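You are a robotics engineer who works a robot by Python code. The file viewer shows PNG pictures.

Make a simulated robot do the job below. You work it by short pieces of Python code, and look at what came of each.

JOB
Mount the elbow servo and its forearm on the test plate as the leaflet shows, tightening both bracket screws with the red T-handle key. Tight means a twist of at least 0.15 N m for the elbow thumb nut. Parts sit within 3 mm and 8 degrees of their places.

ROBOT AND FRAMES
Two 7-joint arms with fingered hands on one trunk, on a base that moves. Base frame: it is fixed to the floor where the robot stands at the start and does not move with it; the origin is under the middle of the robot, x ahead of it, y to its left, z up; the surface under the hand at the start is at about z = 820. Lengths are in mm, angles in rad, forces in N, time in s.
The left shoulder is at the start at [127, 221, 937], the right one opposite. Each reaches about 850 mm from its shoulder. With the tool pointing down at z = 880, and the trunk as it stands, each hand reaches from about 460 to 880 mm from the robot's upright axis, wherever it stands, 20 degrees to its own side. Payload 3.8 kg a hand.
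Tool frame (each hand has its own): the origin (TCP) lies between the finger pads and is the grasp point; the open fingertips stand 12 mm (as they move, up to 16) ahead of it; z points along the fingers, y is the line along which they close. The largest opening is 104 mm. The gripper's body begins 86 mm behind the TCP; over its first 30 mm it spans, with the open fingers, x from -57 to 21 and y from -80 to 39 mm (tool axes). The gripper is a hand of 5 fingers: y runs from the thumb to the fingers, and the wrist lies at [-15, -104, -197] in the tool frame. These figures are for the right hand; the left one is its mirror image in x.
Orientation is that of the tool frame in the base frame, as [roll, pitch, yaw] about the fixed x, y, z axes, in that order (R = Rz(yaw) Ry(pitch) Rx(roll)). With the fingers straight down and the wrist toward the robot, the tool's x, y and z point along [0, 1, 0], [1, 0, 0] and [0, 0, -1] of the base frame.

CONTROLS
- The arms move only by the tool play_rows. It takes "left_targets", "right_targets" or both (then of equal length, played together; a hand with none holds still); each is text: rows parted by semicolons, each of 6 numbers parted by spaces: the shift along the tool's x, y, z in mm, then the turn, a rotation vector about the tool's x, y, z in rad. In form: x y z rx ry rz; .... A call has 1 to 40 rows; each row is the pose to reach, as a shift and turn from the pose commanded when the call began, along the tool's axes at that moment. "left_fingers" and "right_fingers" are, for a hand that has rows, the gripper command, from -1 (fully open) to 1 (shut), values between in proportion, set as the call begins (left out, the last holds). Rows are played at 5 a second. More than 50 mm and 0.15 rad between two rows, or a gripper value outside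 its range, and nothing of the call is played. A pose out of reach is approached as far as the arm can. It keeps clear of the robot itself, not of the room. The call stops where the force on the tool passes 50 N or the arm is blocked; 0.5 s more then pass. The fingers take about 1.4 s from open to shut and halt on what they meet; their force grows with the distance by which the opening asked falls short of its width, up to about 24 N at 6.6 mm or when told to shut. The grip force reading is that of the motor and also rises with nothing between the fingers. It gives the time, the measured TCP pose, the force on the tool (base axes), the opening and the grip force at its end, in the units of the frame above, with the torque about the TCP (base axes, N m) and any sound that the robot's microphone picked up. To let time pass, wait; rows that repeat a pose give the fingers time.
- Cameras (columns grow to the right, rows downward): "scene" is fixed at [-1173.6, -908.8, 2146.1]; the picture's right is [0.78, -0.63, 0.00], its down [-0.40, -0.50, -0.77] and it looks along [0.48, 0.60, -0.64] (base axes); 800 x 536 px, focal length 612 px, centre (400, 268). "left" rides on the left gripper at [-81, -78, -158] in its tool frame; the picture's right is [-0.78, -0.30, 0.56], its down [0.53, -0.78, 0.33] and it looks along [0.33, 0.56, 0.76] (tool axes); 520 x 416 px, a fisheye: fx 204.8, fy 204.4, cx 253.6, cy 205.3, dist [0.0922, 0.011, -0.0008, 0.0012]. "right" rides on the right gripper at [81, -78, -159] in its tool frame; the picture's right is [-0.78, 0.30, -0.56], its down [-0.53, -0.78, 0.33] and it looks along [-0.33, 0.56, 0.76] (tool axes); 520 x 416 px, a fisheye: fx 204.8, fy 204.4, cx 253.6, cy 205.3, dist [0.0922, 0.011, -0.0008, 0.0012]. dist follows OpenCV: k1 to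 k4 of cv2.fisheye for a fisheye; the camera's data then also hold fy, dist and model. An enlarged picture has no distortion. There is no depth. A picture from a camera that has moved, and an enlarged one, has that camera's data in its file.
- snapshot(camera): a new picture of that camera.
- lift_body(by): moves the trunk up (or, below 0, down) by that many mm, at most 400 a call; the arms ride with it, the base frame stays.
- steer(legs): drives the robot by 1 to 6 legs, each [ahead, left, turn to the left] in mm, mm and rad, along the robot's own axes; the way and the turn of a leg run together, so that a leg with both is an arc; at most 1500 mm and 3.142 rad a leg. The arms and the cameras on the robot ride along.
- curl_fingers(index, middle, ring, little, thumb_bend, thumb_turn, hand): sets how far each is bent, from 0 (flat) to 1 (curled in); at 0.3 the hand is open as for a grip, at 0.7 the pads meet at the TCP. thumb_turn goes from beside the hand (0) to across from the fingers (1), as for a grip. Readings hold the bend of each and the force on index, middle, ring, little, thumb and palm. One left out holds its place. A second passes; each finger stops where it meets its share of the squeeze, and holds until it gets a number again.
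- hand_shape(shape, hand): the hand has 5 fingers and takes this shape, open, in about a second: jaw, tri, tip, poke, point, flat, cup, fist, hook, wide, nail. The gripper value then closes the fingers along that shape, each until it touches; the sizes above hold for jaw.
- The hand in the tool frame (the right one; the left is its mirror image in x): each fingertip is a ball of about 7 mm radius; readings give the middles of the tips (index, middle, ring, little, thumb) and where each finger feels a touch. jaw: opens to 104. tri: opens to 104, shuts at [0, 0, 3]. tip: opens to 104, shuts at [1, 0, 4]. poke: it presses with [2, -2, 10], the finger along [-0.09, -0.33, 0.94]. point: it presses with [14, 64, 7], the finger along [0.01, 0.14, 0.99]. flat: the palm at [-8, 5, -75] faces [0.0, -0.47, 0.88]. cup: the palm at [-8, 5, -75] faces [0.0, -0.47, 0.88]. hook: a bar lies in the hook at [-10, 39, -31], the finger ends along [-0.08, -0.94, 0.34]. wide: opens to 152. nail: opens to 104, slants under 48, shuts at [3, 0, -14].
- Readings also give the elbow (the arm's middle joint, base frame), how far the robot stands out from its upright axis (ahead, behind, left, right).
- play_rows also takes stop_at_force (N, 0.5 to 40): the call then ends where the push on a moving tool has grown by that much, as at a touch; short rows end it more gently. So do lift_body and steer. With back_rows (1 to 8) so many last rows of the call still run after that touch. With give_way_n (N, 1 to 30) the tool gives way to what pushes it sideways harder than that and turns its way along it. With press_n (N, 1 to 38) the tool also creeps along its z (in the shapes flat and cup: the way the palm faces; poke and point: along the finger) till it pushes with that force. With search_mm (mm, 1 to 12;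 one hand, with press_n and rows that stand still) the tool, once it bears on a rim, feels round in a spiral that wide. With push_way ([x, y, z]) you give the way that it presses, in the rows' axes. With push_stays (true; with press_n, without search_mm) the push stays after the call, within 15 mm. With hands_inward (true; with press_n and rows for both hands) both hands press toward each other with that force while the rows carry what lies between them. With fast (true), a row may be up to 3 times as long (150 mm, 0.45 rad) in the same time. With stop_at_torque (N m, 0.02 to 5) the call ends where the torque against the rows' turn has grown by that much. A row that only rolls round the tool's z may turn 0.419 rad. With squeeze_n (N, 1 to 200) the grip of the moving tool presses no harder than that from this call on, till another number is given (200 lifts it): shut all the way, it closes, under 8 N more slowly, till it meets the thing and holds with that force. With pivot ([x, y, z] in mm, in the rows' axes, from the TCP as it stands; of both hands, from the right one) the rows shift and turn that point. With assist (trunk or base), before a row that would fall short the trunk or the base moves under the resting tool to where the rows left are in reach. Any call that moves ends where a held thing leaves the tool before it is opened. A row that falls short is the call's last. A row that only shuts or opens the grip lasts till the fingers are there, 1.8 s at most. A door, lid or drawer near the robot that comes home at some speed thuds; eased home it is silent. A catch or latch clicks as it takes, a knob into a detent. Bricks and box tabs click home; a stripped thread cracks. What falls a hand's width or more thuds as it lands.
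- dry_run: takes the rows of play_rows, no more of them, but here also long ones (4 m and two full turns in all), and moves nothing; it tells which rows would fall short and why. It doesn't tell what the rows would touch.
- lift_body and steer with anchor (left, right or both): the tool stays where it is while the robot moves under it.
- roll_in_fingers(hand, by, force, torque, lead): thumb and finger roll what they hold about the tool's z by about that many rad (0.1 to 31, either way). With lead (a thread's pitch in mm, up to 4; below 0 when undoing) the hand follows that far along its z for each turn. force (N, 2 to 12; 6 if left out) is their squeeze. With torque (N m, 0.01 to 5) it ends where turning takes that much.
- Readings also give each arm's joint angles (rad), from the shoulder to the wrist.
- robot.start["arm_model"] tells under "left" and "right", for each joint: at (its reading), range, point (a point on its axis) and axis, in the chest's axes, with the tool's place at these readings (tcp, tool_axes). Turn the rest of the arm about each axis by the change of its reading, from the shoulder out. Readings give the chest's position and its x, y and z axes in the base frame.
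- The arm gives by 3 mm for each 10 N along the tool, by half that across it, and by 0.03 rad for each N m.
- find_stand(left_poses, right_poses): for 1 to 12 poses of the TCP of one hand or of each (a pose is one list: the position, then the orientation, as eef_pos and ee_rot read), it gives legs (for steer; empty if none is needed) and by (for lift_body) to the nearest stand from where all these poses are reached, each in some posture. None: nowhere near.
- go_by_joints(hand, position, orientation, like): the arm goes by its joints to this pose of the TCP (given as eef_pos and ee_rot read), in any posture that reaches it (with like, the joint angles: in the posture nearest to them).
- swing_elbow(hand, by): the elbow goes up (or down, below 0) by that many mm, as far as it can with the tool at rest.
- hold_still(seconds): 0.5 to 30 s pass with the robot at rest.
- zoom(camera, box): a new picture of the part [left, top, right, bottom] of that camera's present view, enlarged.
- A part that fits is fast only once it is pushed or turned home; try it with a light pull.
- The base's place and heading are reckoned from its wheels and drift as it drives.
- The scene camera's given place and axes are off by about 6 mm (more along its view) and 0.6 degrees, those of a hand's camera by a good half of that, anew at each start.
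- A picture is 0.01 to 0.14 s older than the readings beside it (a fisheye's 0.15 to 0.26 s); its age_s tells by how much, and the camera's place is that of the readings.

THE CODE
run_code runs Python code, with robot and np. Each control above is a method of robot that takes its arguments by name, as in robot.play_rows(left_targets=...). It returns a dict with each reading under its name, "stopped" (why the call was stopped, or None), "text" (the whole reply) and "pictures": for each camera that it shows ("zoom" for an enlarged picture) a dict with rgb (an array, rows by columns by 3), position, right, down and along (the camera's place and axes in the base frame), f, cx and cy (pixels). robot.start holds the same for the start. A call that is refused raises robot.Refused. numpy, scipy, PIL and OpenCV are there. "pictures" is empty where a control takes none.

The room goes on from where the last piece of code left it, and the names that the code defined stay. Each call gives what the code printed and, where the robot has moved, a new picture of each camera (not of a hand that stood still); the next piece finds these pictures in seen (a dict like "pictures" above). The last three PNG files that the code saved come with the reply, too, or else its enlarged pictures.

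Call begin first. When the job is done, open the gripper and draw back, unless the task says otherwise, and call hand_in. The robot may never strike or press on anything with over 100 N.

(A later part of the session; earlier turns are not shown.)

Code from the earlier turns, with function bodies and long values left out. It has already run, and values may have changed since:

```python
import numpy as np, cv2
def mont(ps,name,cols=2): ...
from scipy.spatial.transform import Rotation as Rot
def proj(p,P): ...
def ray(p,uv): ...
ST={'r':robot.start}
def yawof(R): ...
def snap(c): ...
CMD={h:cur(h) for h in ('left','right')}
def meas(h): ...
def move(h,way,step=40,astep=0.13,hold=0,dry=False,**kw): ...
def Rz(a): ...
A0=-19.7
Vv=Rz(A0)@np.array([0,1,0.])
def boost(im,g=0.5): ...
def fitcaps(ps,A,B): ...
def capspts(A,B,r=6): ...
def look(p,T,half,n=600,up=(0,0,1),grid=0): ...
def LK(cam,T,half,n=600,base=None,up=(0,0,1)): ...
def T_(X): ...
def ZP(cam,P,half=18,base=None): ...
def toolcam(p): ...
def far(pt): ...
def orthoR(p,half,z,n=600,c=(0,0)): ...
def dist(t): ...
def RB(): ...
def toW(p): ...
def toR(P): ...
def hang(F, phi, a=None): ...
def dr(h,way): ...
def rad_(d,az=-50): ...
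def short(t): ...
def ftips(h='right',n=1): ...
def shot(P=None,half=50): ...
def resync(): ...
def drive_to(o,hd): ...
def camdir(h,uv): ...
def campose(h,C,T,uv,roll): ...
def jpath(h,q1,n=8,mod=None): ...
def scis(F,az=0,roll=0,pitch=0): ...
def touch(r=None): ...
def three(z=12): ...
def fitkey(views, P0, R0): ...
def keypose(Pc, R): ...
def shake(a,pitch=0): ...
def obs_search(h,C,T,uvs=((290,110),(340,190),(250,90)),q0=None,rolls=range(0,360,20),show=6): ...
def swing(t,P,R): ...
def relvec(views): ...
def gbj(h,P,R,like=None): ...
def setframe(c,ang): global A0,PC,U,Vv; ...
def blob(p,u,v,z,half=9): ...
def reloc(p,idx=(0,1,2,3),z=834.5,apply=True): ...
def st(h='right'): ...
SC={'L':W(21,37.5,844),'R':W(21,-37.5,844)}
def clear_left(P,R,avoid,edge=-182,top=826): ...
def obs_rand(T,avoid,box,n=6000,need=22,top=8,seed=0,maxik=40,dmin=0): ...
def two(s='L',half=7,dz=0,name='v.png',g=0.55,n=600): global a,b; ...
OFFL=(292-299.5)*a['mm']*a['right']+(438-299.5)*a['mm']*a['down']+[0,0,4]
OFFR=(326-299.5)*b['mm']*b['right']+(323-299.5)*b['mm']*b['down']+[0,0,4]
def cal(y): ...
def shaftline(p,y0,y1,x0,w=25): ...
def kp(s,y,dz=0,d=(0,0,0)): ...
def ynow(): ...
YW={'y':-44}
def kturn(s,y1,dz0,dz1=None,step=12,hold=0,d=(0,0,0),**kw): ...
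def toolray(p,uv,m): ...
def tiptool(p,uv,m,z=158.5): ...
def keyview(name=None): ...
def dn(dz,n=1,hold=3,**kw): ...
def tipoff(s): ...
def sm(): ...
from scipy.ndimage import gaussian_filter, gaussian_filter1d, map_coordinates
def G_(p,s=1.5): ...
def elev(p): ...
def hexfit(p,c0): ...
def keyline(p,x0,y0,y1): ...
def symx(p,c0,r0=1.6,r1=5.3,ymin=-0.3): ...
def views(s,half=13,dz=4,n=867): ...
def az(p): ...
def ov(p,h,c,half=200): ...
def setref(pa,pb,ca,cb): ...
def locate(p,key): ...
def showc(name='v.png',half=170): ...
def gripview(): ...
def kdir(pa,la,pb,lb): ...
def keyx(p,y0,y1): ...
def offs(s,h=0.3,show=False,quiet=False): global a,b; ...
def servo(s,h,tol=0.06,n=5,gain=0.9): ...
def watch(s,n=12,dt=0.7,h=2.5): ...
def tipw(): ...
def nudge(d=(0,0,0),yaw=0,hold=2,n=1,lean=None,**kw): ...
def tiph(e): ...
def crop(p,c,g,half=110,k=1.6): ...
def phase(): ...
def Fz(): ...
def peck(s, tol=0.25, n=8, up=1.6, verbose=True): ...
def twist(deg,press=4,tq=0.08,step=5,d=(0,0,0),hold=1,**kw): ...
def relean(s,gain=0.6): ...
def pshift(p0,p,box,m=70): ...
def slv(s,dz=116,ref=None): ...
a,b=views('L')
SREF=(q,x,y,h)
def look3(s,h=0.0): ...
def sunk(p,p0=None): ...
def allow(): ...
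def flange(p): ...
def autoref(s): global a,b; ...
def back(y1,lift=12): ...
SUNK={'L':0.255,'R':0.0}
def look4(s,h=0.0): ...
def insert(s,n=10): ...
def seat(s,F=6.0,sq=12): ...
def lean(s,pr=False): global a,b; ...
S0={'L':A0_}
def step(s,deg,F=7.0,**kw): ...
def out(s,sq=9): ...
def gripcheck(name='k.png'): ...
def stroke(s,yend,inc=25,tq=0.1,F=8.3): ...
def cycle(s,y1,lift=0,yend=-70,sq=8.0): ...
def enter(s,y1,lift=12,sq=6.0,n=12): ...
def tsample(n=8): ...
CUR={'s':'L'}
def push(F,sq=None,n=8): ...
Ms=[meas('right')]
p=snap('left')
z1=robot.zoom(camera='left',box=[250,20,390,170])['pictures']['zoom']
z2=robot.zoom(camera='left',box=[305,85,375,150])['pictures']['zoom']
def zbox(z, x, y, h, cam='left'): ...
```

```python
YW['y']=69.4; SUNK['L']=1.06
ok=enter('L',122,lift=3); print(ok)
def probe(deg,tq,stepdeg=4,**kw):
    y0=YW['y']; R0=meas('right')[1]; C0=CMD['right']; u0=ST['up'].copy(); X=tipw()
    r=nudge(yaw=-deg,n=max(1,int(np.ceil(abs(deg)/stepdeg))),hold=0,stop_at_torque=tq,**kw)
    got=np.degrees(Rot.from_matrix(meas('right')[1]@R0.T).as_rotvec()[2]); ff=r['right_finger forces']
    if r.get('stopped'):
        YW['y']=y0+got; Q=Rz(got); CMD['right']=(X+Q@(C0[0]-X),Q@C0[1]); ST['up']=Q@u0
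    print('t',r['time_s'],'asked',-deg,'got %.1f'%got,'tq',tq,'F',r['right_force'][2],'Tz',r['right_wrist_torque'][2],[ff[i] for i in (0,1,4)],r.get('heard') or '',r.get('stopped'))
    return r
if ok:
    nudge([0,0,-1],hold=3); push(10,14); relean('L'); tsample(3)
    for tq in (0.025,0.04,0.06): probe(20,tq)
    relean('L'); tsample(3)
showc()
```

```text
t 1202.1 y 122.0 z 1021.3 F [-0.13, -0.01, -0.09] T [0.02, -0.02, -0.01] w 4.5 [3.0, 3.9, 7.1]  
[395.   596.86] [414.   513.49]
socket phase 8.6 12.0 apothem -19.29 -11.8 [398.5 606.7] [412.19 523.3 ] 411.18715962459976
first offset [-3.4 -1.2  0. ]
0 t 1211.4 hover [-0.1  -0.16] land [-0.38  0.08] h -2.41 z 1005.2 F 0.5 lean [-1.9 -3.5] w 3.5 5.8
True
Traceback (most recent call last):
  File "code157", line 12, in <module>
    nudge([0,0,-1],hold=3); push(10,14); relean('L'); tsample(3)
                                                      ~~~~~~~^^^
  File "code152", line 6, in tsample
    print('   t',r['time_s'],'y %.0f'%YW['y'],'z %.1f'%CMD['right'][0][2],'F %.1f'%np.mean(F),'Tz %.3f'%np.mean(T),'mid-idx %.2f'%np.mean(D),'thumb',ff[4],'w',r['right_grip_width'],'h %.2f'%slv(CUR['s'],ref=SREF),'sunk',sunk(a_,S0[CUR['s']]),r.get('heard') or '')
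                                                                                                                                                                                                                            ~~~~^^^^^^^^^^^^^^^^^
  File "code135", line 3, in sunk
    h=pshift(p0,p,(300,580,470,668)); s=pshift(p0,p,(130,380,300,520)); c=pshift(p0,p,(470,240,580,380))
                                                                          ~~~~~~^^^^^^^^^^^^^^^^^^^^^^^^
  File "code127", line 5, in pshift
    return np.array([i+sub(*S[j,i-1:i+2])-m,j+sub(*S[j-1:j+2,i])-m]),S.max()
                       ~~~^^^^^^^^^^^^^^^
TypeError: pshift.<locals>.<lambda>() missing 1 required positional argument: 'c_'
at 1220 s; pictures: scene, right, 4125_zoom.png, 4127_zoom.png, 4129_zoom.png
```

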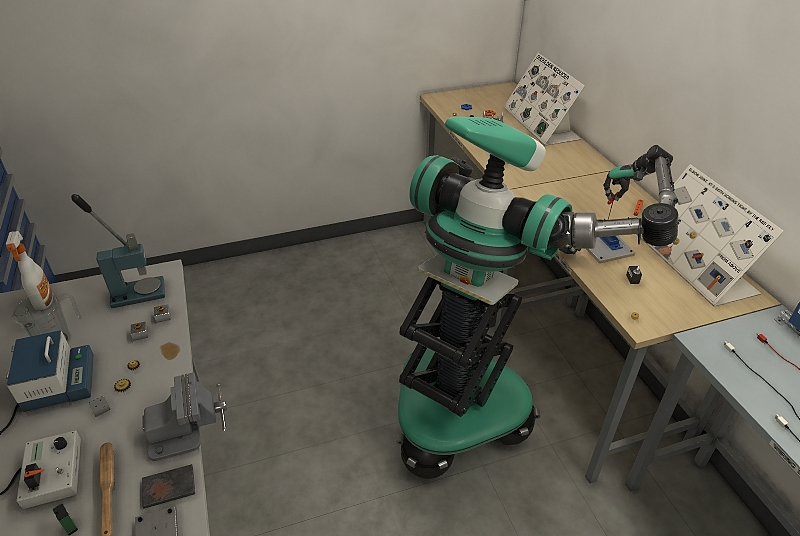

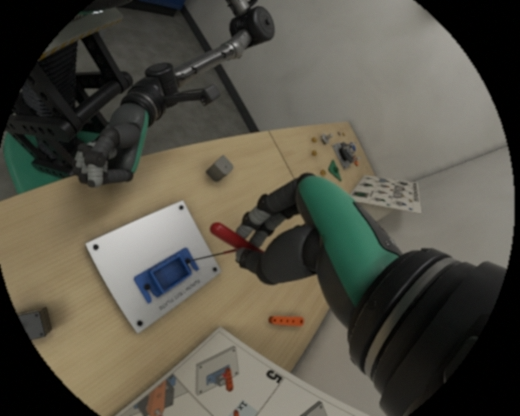

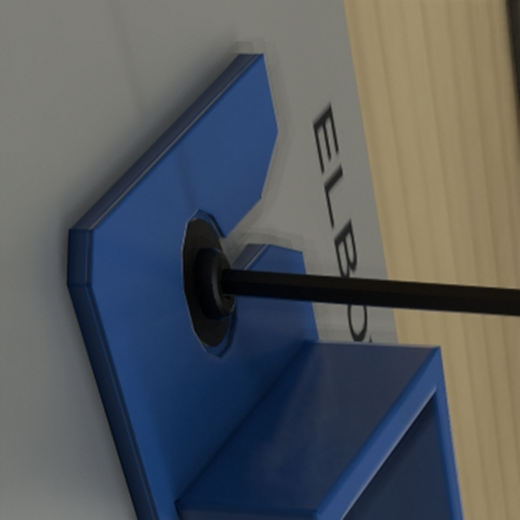

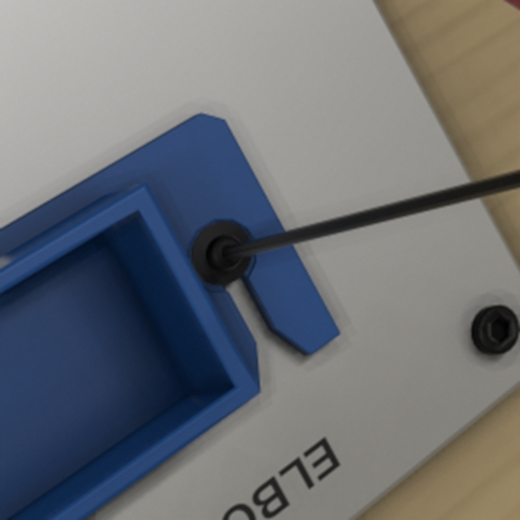

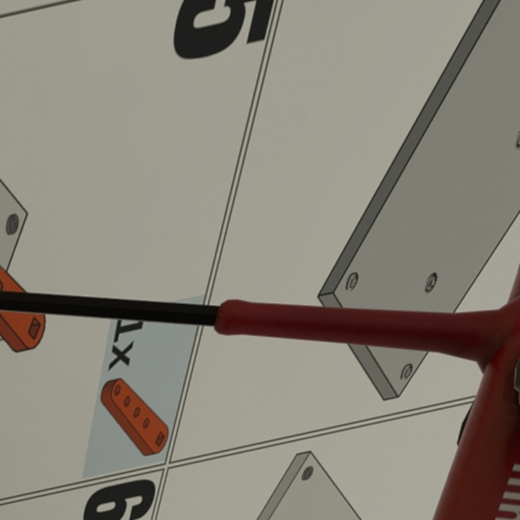

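```python
def pshift(p0,p,box,m=140):
    f=lambda q: (np.log(G_(q,2)+8)-gaussian_filter(np.log(G_(q,2)+8),15)).astype(np.float32)
    x0,y0,x1,y1=map(int,box); t=f(p0)[y0:y1,x0:x1]; I=cv2.copyMakeBorder(f(p),m,m,m,m,cv2.BORDER_CONSTANT,value=0)[y0:y1+2*m,x0:x1+2*m]
    S=cv2.matchTemplate(I,t,cv2.TM_CCOEFF_NORMED); j,i=np.unravel_index(np.argmax(S[1:-1,1:-1]),S[1:-1,1:-1].shape); j+=1;i+=1; sub=lambda a,b,c_: 0.5*(a-c_)/(a-2*b+c_)
    return np.array([i+sub(*S[j,i-1:i+2])-m,j+sub(*S[j-1:j+2,i])-m]),S.max()
relean('L'); print(ST['up']); tsample(3)
for tq in (0.025,0.04,0.06): probe(20,tq)
relean('L'); tsample(3)
showc()
```

```text
[ -2.22  -1.61 155.  ]
   t 1220.5 y 122 z 1003.9 F 9.8 Tz 0.023 mid-idx 2.47 thumb 16.4 w 5.0 h -2.75 sunk 1.066 
t 1221.9 asked -20 got -19.6 tq 0.025 F 8.2 Tz 0.03 [6.2, 9.7, 16.0]  None
t 1223.3 asked -20 got -20.2 tq 0.04 F 10.3 Tz 0.03 [7.4, 9.3, 16.9]  None
t 1224.8 asked -20 got -20.0 tq 0.06 F 9.7 Tz 0.02 [6.9, 10.0, 16.5]  None
   t 1225.7 y 62 z 1003.9 F 9.9 Tz 0.010 mid-idx 3.30 thumb 16.4 w 3.2 h -2.80 sunk 1.075
at 1226 s; pictures: scene, right, v.png
```

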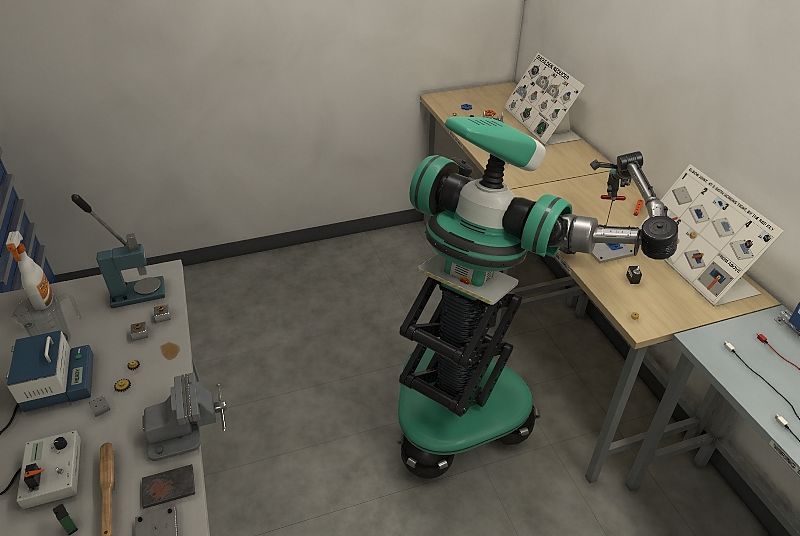

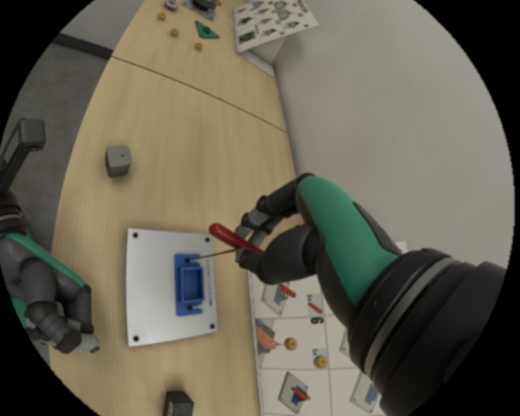

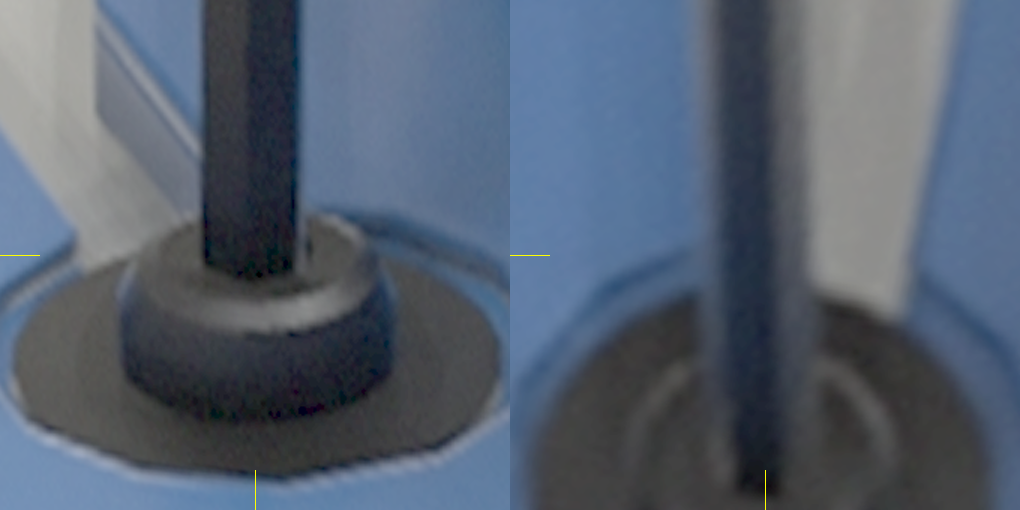

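```python
probe(-8,0.3); tsample(3)
probe(34,0.03,stepdeg=8.5); tsample(2); relean('L')
probe(40,0.05,stepdeg=20,fast=True); tsample(2); relean('L'); print(ST['up']); showc()
```

```text
t 1226.5 asked 8 got 7.9 tq 0.3 F 10.3 Tz -0.03 [7.6, 8.2, 16.5]  None
   t 1227.7 y 70 z 1003.9 F 10.2 Tz -0.007 mid-idx 1.30 thumb 16.7 w 3.2 h -2.84 sunk 1.079 
t 1229.0 asked -34 got -33.9 tq 0.03 F 9.4 Tz 0.04 [6.3, 10.0, 16.8]  None
   t 1229.5 y 36 z 1003.9 F 8.9 Tz 0.045 mid-idx 3.65 thumb 16.8 w 3.2 h -2.81 sunk 1.074 
t 1230.4 asked -40 got -39.7 tq 0.05 F 9.1 Tz -0.01 [6.8, 9.5, 16.9]  None
   t 1231.0 y -4 z 1003.9 F 9.9 Tz 0.000 mid-idx 2.70 thumb 16.9 w 3.1 h -2.69 sunk 1.058 
[  1.62   3.01 155.  ]
at 1231 s; pictures: scene, right, v.png
```

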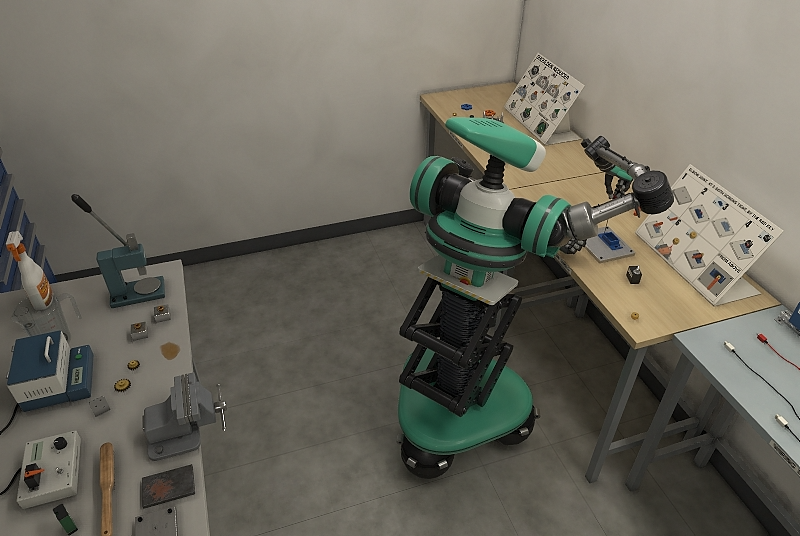

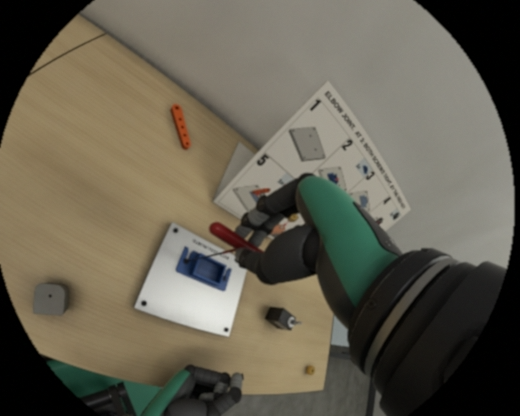

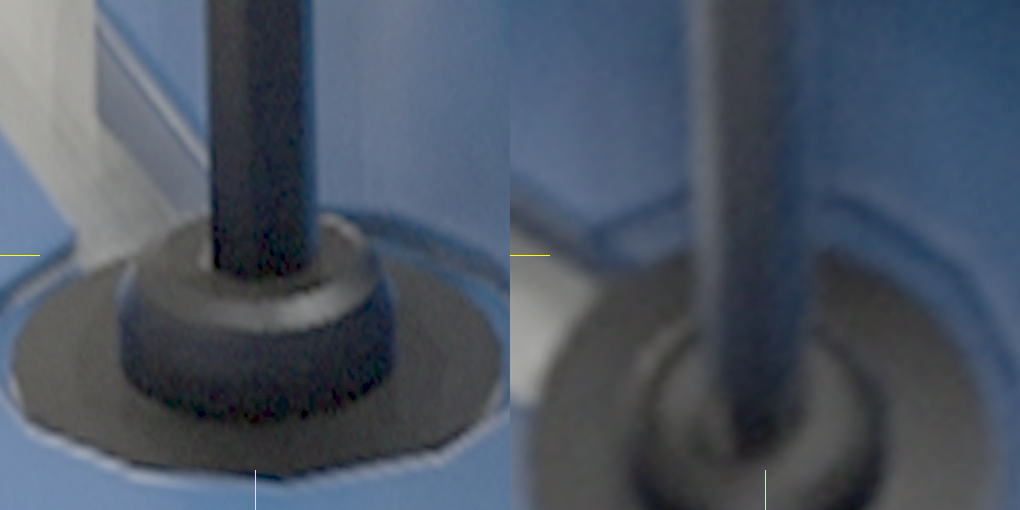

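```python
nudge(-0.7*ST['up']*[1,1,0]+[0,0,-1.0],hold=2,squeeze_n=24); sm()
for i in range(5):
    if Fz()>21: break
    nudge([0,0,-1.3],hold=2); sm(); print('    h %.2f'%slv('L',ref=SREF))
probe(25,0.15); tsample(3)
nudge([0,0,4.5],n=2,hold=2,squeeze_n=14); sm(); relean('L'); print(ST['up'],'h %.2f'%slv('L',ref=SREF))
P,R=meas('right'); g=LK('left',P+R@[0,0,0],45,510); mont([g],'k.png',1)
```

```text
t 1232.0 y -4.0 z 1002.9 F [-0.03, -0.2, 11.45] T [-0.01, 0.02, 0.02] w 3.6 [12.7, 12.3, 25.1]  
t 1233.0 y -4.0 z 1001.6 F [0.33, 0.26, 13.94] T [-0.01, 0.01, -0.07] w 2.5 [11.7, 17.2, 29.0]  
    h -2.71
t 1233.8 y -4.0 z 1000.3 F [0.16, -0.23, 15.57] T [0.02, -0.05, -0.01] w 3.5 [13.9, 13.6, 28.3]  
    h -2.83
t 1234.5 y -4.0 z 999.0 F [0.59, 0.72, 17.15] T [0.01, 0.0, 0.01] w 3.7 [14.5, 13.7, 29.0]  
    h -2.86
t 1235.2 y -4.0 z 997.7 F [0.42, 0.19, 18.72] T [0.02, 0.06, 0.05] w 5.0 [15.5, 13.4, 30.3]  
    h -2.86
t 1235.9 y -4.0 z 1002.6 F [0.53, 0.38, 20.86] T [0.02, 0.03, 0.01] w 5.0 [15.8, 13.5, 30.7]  
    h -2.92
t 1237.6 asked -25 got -24.6 tq 0.15 F 21.7 Tz 0.02 [15.1, 13.8, 31.0]  None
   t 1238.8 y -29 z 1002.6 F 21.4 Tz 0.033 mid-idx -1.13 thumb 31.1 w 5.1 h -2.83 sunk 1.071 
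t 1239.8 y -29.0 z 1007.1 F [-0.13, 0.09, 13.5] T [0.02, 0.04, 0.01] w 4.6 [9.2, 9.1, 19.5]  
[  3.14  -1.09 155.  ] h -2.74
at 1240 s; pictures: scene, right, k.png
```

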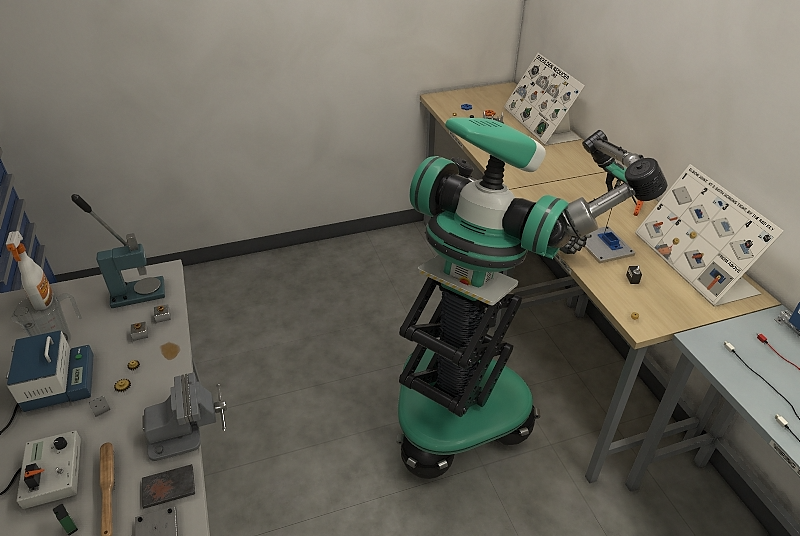

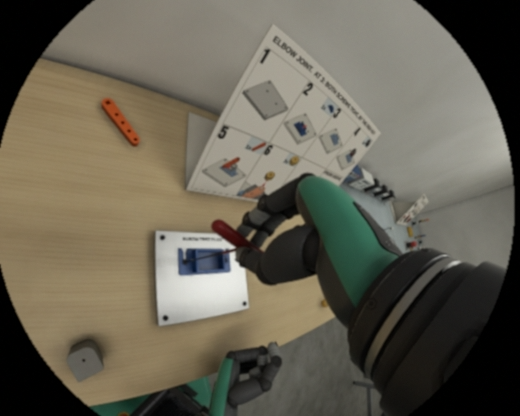

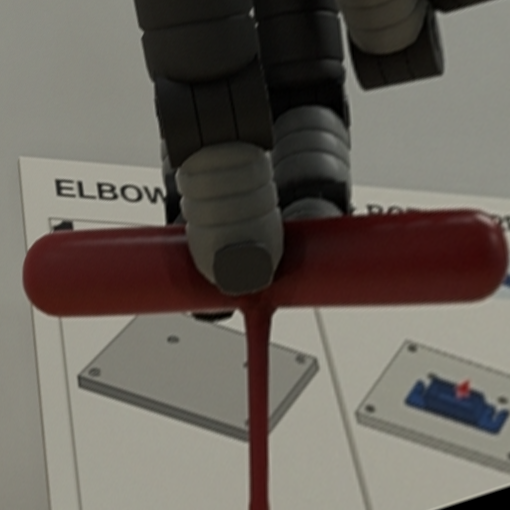

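```python
nudge([0,0,2.5],n=2,hold=2,squeeze_n=9)
for i in range(5):
    if Fz()<3.5: break
    nudge([0,0,0.8],hold=3)
sm(); tsample(1)
def stepr(s,deg,F):
    c=-0.5*ST['up']*[1,1,0]; c[2]=np.clip((Fz()-F)*0.3,-0.8,0.8)
    r=nudge(c,yaw=deg,n=max(2,int(np.ceil(abs(deg)/4))),hold=3); ST['up']=ST['up']+c*[1,1,0]
    ea=relean(s); q=ST['r']; ff=q['right_finger forces']
    print('t',q['time_s'],'y %.0f'%YW['y'],'F',Fz(),'Tz',q['right_wrist_torque'][2],[ff[i] for i in (0,1,4)],'off %.2f'%ea,'lean',ST['up'][:2].round(1),'h %.2f'%slv(s,ref=SREF),'sunk',sunk(a,S0[s]),r.get('heard') or '')
    return ea
for i in range(6):
    if abs(stepr('L',25,3.0))>0.5: break
showc()
```

```text
t 1245.6 y -29.0 z 1006.8 F [0.01, 0.03, 4.84] T [0.06, -0.03, -0.01] w 5.0 [6.0, 5.4, 11.9]  
   t 1245.9 y -29 z 1006.8 F 5.0 Tz -0.020 mid-idx -0.70 thumb 12.0 w 5.0 h -2.50 sunk 0.995 
t 1248.0 y -4 F 3.68 Tz -0.06 [5.9, 5.2, 11.5] off 0.21 lean [0.1 1.8] h -2.56 sunk 1.007 
t 1250.1 y 21 F 3.44 Tz 0.03 [5.8, 5.2, 11.3] off 0.26 lean [-0.4  1.1] h -2.48 sunk 1.017 
t 1252.2 y 46 F 3.01 Tz 0.03 [6.1, 5.0, 11.1] off 0.27 lean [-1.7 -0.8] h -2.57 sunk 1.003 
t 1254.3 y 71 F 1.34 Tz -0.02 [5.3, 4.9, 10.0] off 0.17 lean [ 1.3 -2.4] h -2.46 sunk 1.021 
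t 1256.4 y 96 F 4.78 Tz 0.03 [5.8, 5.6, 11.1] off 0.23 lean [-1.3 -0.5] h -2.56 sunk 1.016 
t 1258.5 y 121 F 3.18 Tz -0.01 [5.5, 5.0, 10.6] off 0.20 lean [-0.6 -1.3] h -2.56 sunk 1.001
at 1259 s; pictures: scene, right, v.png
```

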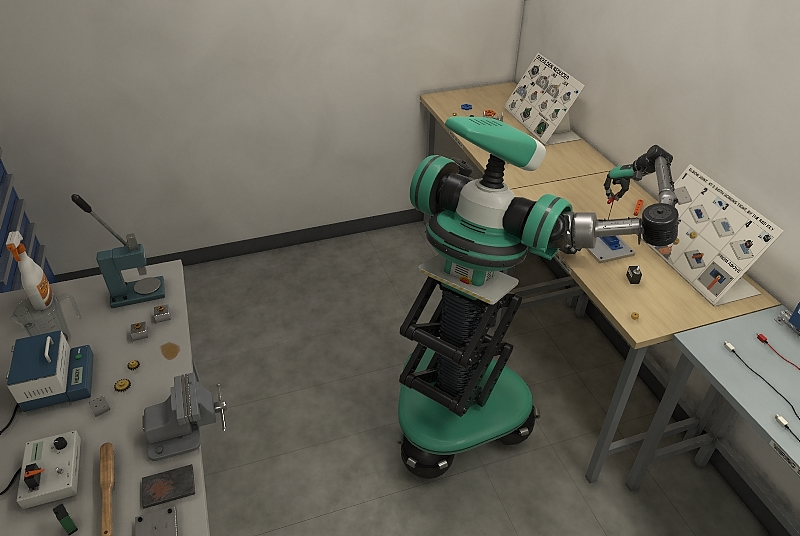

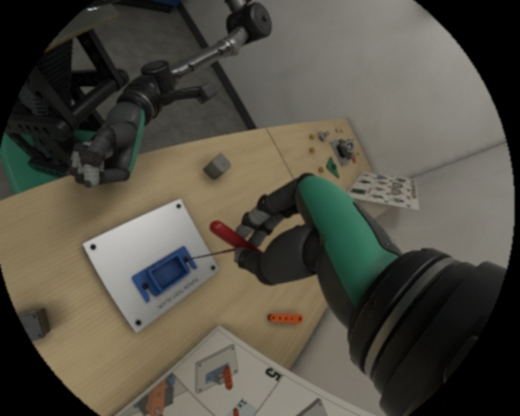

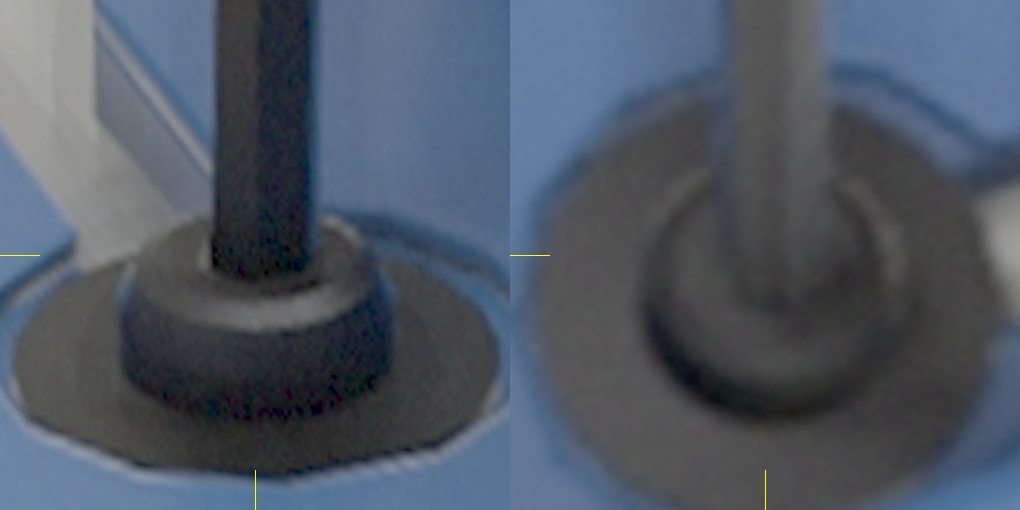

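```python
nudge([0,0,3],n=2,hold=2,squeeze_n=7); nudge([0,0,22],n=3,hold=3); resync(); sm()
q=LK('left',SC['L']+OFFL+[0,0,-3],8,800); hl=hexfit(q,flange(q)); print('left phase',(az(q)+hl[1])%60,hl[2])
print(CMD['right'][1][:,2],ST['up'])
PL0=CMD['left']; KEEP={'L':dict(OFFL=OFFL.copy(),OFFR=OFFR.copy(),SREF=SREF,PL=PL0,X=tipw())}
tgt=(PL0[0]-95*Vv,PL0[1]); move('left',tgt,dry=True)
move('left',tgt,step=25,hold=3)
nudge(-75*Vv,n=5,hold=4); sm()
a=LK('left',SC['R']+OFFL+[0,0,10],30); b=LK('right',SC['R']+OFFR+[0,0,10],30); mont([boost(a['rgb'],0.6),b],'v.png')
```

```text
t 1260.7 y 121.0 z 1026.2 F [0.09, -0.04, -0.22] T [0.01, 0.0, -0.02] w 4.0 [4.3, 4.1, 8.6]  
left phase 8.840126322024304 1.0532030752375
[ 0.09  0.03 -1.  ] [ -0.65  -1.26 155.  ]
every row is in reach
t1262.4 left [ 292.4 -132.4  928.4] yaw -32.4 z [-0.159, -0.885, 0.438] F [0.6, 0.4, 0.7] T [-0.03, 0.02, 0.03] w 96.3 g 0.1 ff [0.0, 0.0, 0.1, 0.0, 0.0, 0.1]
   err [-1.89  0.27 -2.9 ] [ 1.7 -0.6 -0.7]
t 1264.2 y 121.0 z 1026.2 F [-0.05, 0.01, 0.1] T [-0.02, 0.01, 0.02] w 4.1 [4.2, 4.1, 8.6]
at 1264 s; pictures: scene, right, left, v.png
```

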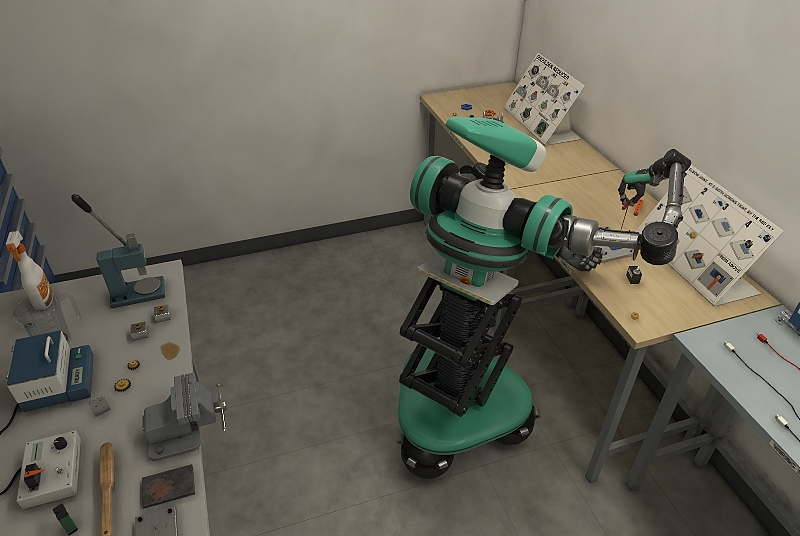

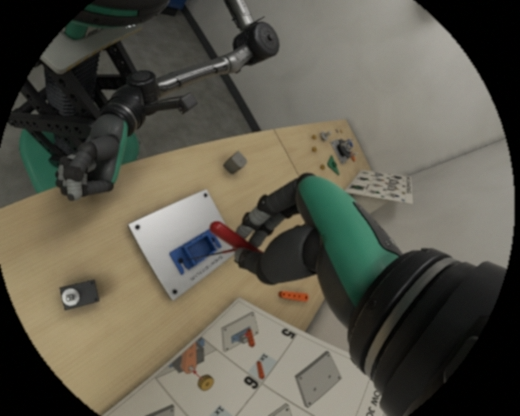

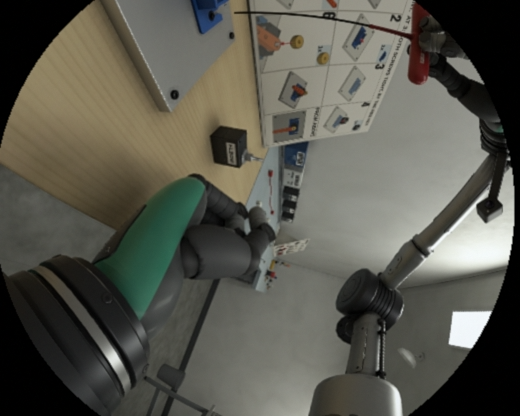

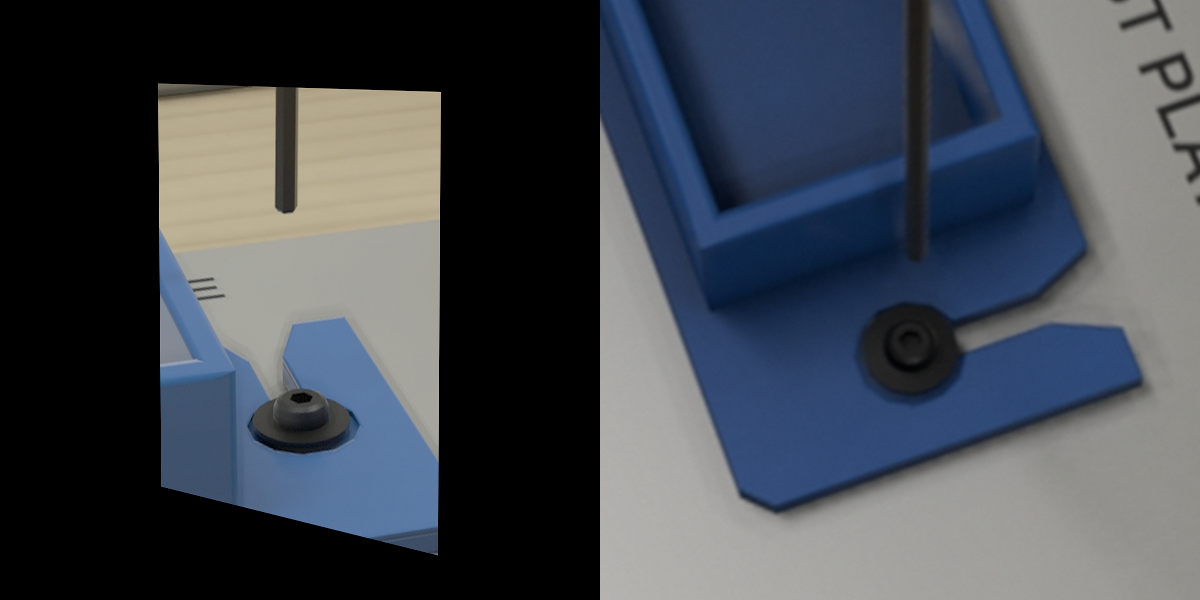

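```python
cp=snap('left')['position']; P,R=CMD['left']; Q=Rz(4.5)
move('left',(cp+Q@(P-cp)+8*Vv,Q@R),hold=4)
a,b=views('R'); print(flange(a),flange(b))
ph=autoref('R'); 
mont([boost(a['rgb'],0.5),boost(b['rgb'],0.6)],'v.png')
```

```text
t1265.3 left [ 309.9 -127.2  929. ] yaw -28.2 z [-0.093, -0.893, 0.44] F [0.6, 0.2, -0.5] T [0.05, 0.02, -0.02] w 96.3 g 0.1 ff [0.0, 0.0, 0.0, 0.1, 0.1, 0.1]
   err [-1.99 -0.17 -1.43] [-0.5  0.1 -4.3]
[484.   534.12] [474.  578.6]
[484.   533.12] [474.  577.6]
socket phase 7.4 13.0 apothem -23.97 -12.57 [485.2  537.25] [466.95 582.46] 466.44542288742906
at 1265 s; pictures: scene, left, v.png
```

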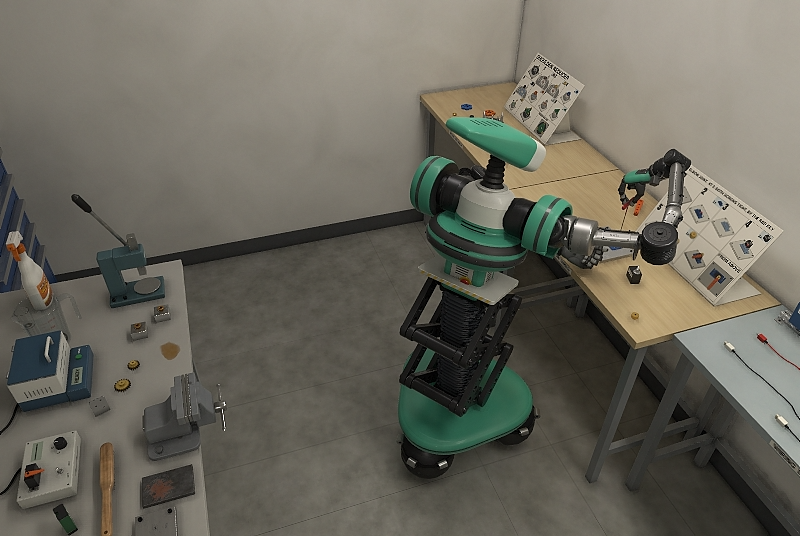

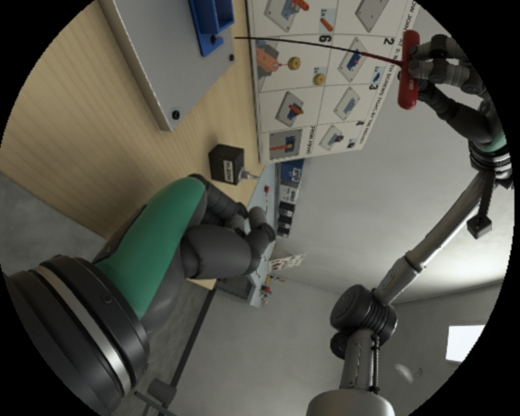

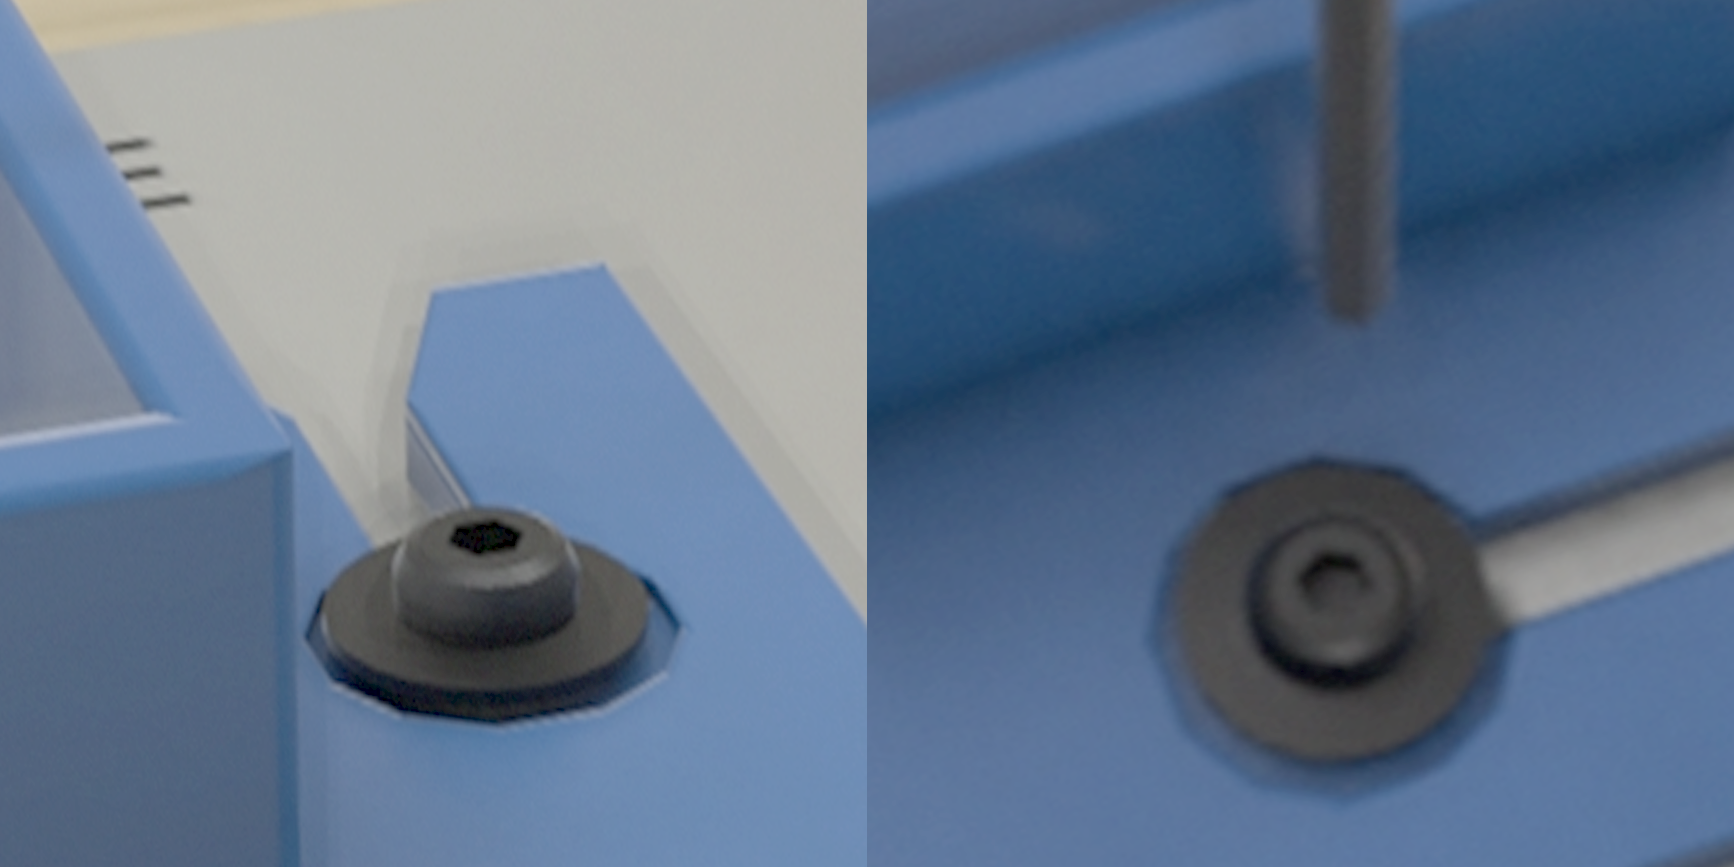

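```python
S0['R']=a
BOX={'L':[(300,580,470,668),(130,380,300,520),(470,240,580,380)],'R':[(400,568,570,655),(560,230,680,380),(150,370,330,520)]}
def sunk(p,p0=None):
    s=[k for k in S0 if S0[k] is p0][0]; h,r1,r2=[pshift(p0,p,bx) for bx in BOX[s]]
    ref=(r1[0][1]+r2[0][1])/2 if r2[1]>0.8 else r1[0][1]+0.2
    return float(round((h[0][1]-ref)*p['mm']/0.88,3))
CUR['s']='R'
nudge([0,0,-10],n=2,hold=4,squeeze_n=6); e=offs('R',8)
nudge(-e+[0,0,-5],n=2,hold=4); e=offs('R',4); h=tiph(e); print(h)
nudge(-e+[0,0,-(h-3.0)],lean=(0,0),n=2,hold=5); e=offs('R',3); h=tiph(e); print(h)
q,x,y=slv('R'); SREF=(q,x,y,h); print(x,y,slv('R',ref=SREF),sunk(a,S0['R']))
showc('v.png'); mont([q],'k.png',1)
```

```text
t 1266.9 off l 3.15 r 0.15  xy [-2.04 -2.41]  w 2.06 1.79 lean [0.6 1.7] Fz -0.62
   t 1268.1 off l -0.19 r 1.13  xy [ 1.   -0.58]  w 2.04 1.79 lean [-0.   2.3] Fz -0.27
5.460510394814189
   t 1269.6 off l 0.68 r -0.65  xy [-0.96 -0.09]  w 2.05 1.77 lean [ 0.8 -0.2] Fz -0.1
2.7797949294263504
348 259.09837543215025 2.8033755950853534 -0.011
at 1270 s; pictures: scene, right, v.png, k.png
```

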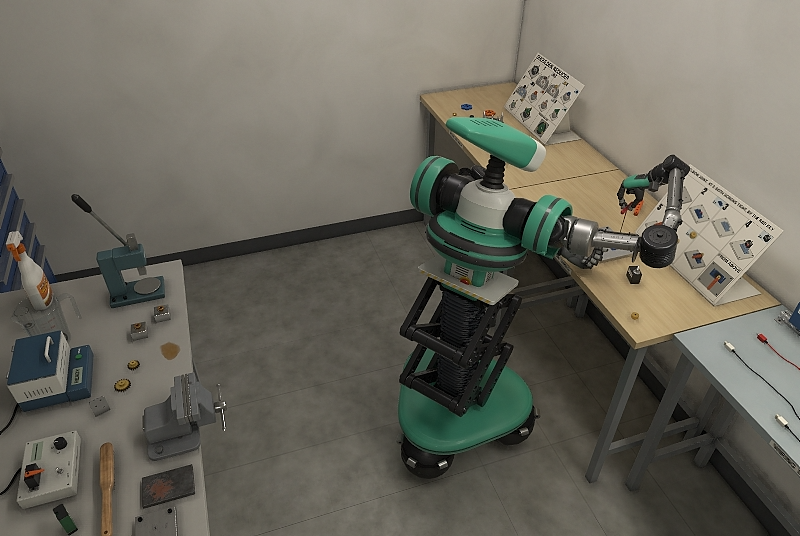

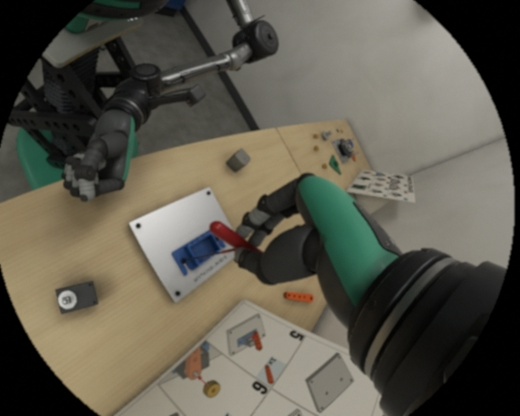

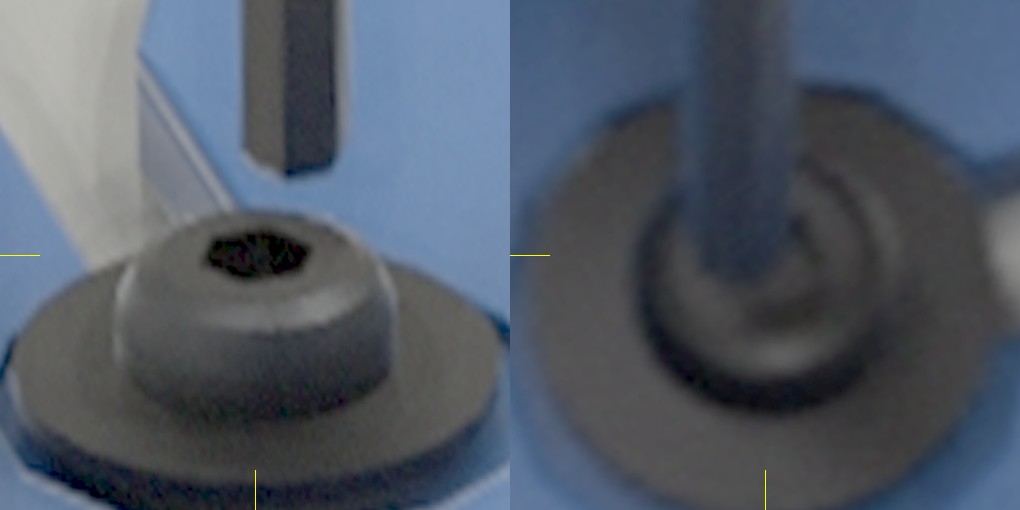

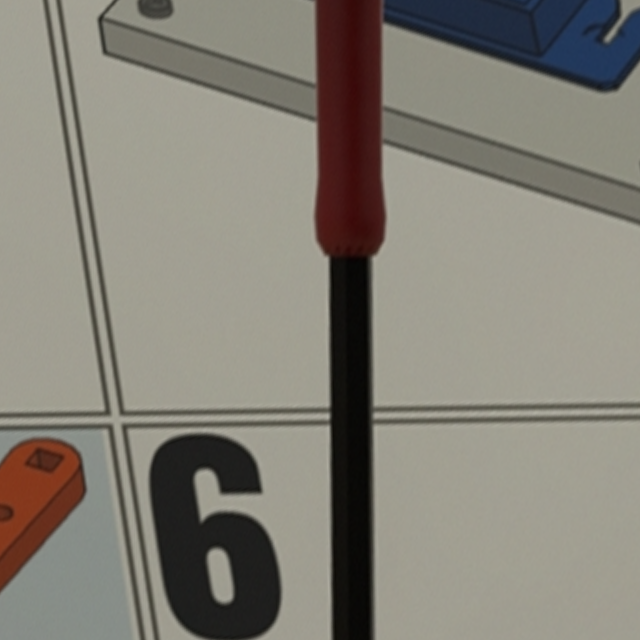

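```python
ok=insert('R',10); print(ok); showc()
```

```text
0 t 1272.5 hover [-0.37 -0.26] land [0.95 0.12] h 0.32 z 1005.6 F 0.08 lean [0.2 0.5] w 4.0 8.2
2 t 1285.4 hover [ 0.05 -0.04] land [0.12 0.34] h -0.95 z 1004.0 F -0.58 lean [0.1 0.9] w 6.0 7.5
True
at 1285 s; pictures: scene, right, v.png
```

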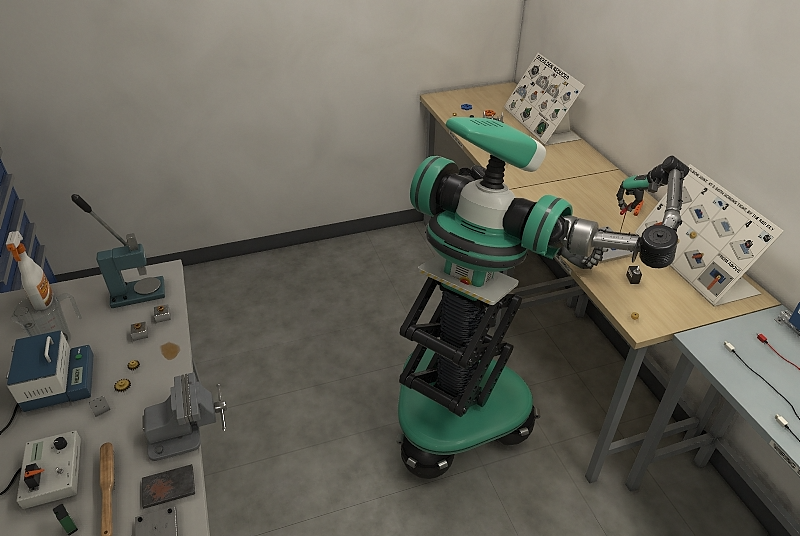

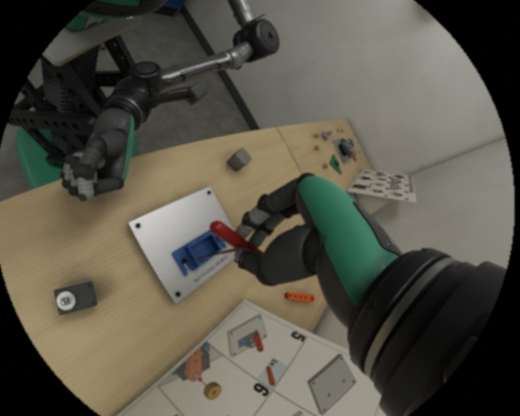

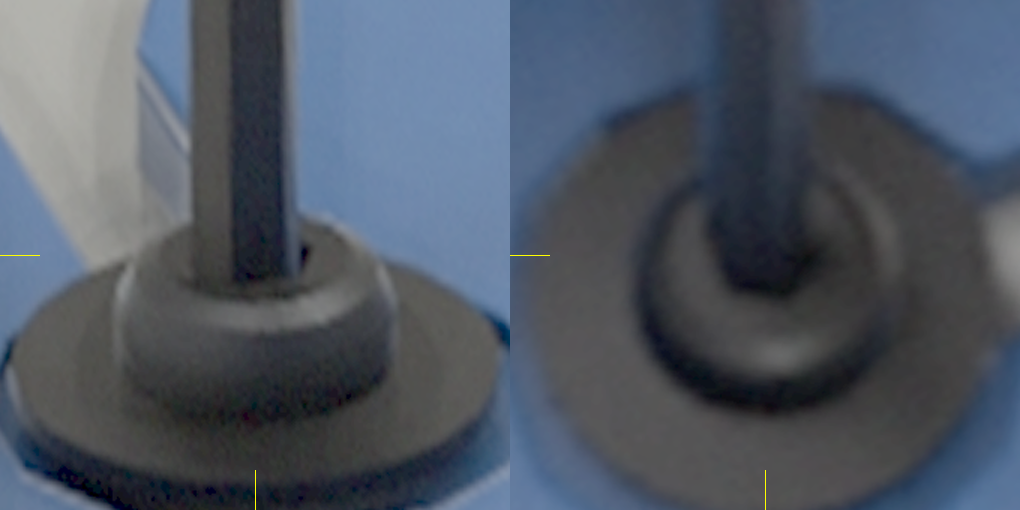

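```python
for i in range(5):
    nudge([0,0,-0.6],hold=3)
    if Fz()>2: break
tsample(1)
for i in range(5):
    if abs(stepr('R',-25,2.7))>0.55: break
showc()
```

```text
t 1288.4 y 121 z 1002.2 F 1.8 Tz 0.000 mid-idx 0.70 thumb 8.2 w 6.5 h -1.40 sunk 0.021 
t 1290.5 y 96 F 3.52 Tz 0.0 [4.0, 4.6, 8.8] off 0.19 lean [3.3 1.1] h -1.40 sunk -0.001 
t 1292.6 y 71 F 1.3 Tz 0.0 [3.8, 4.0, 8.3] off -0.32 lean [ 1.1 -1.3] h -1.38 sunk 0.025 
t 1294.7 y 46 F 2.52 Tz -0.02 [3.8, 4.1, 8.4] off 0.00 lean [ 0.3 -0.5] h -1.45 sunk 0.016 
t 1296.8 y 21 F 2.84 Tz 0.03 [4.1, 4.3, 8.4] off -0.12 lean [0.7 0.6] h -1.38 sunk 0.009 
t 1298.9 y -4 F 3.13 Tz 0.04 [3.9, 4.4, 8.5] off 0.09 lean [1.  0.1] h -1.42 sunk 0.017
at 1299 s; pictures: scene, right, v.png
```

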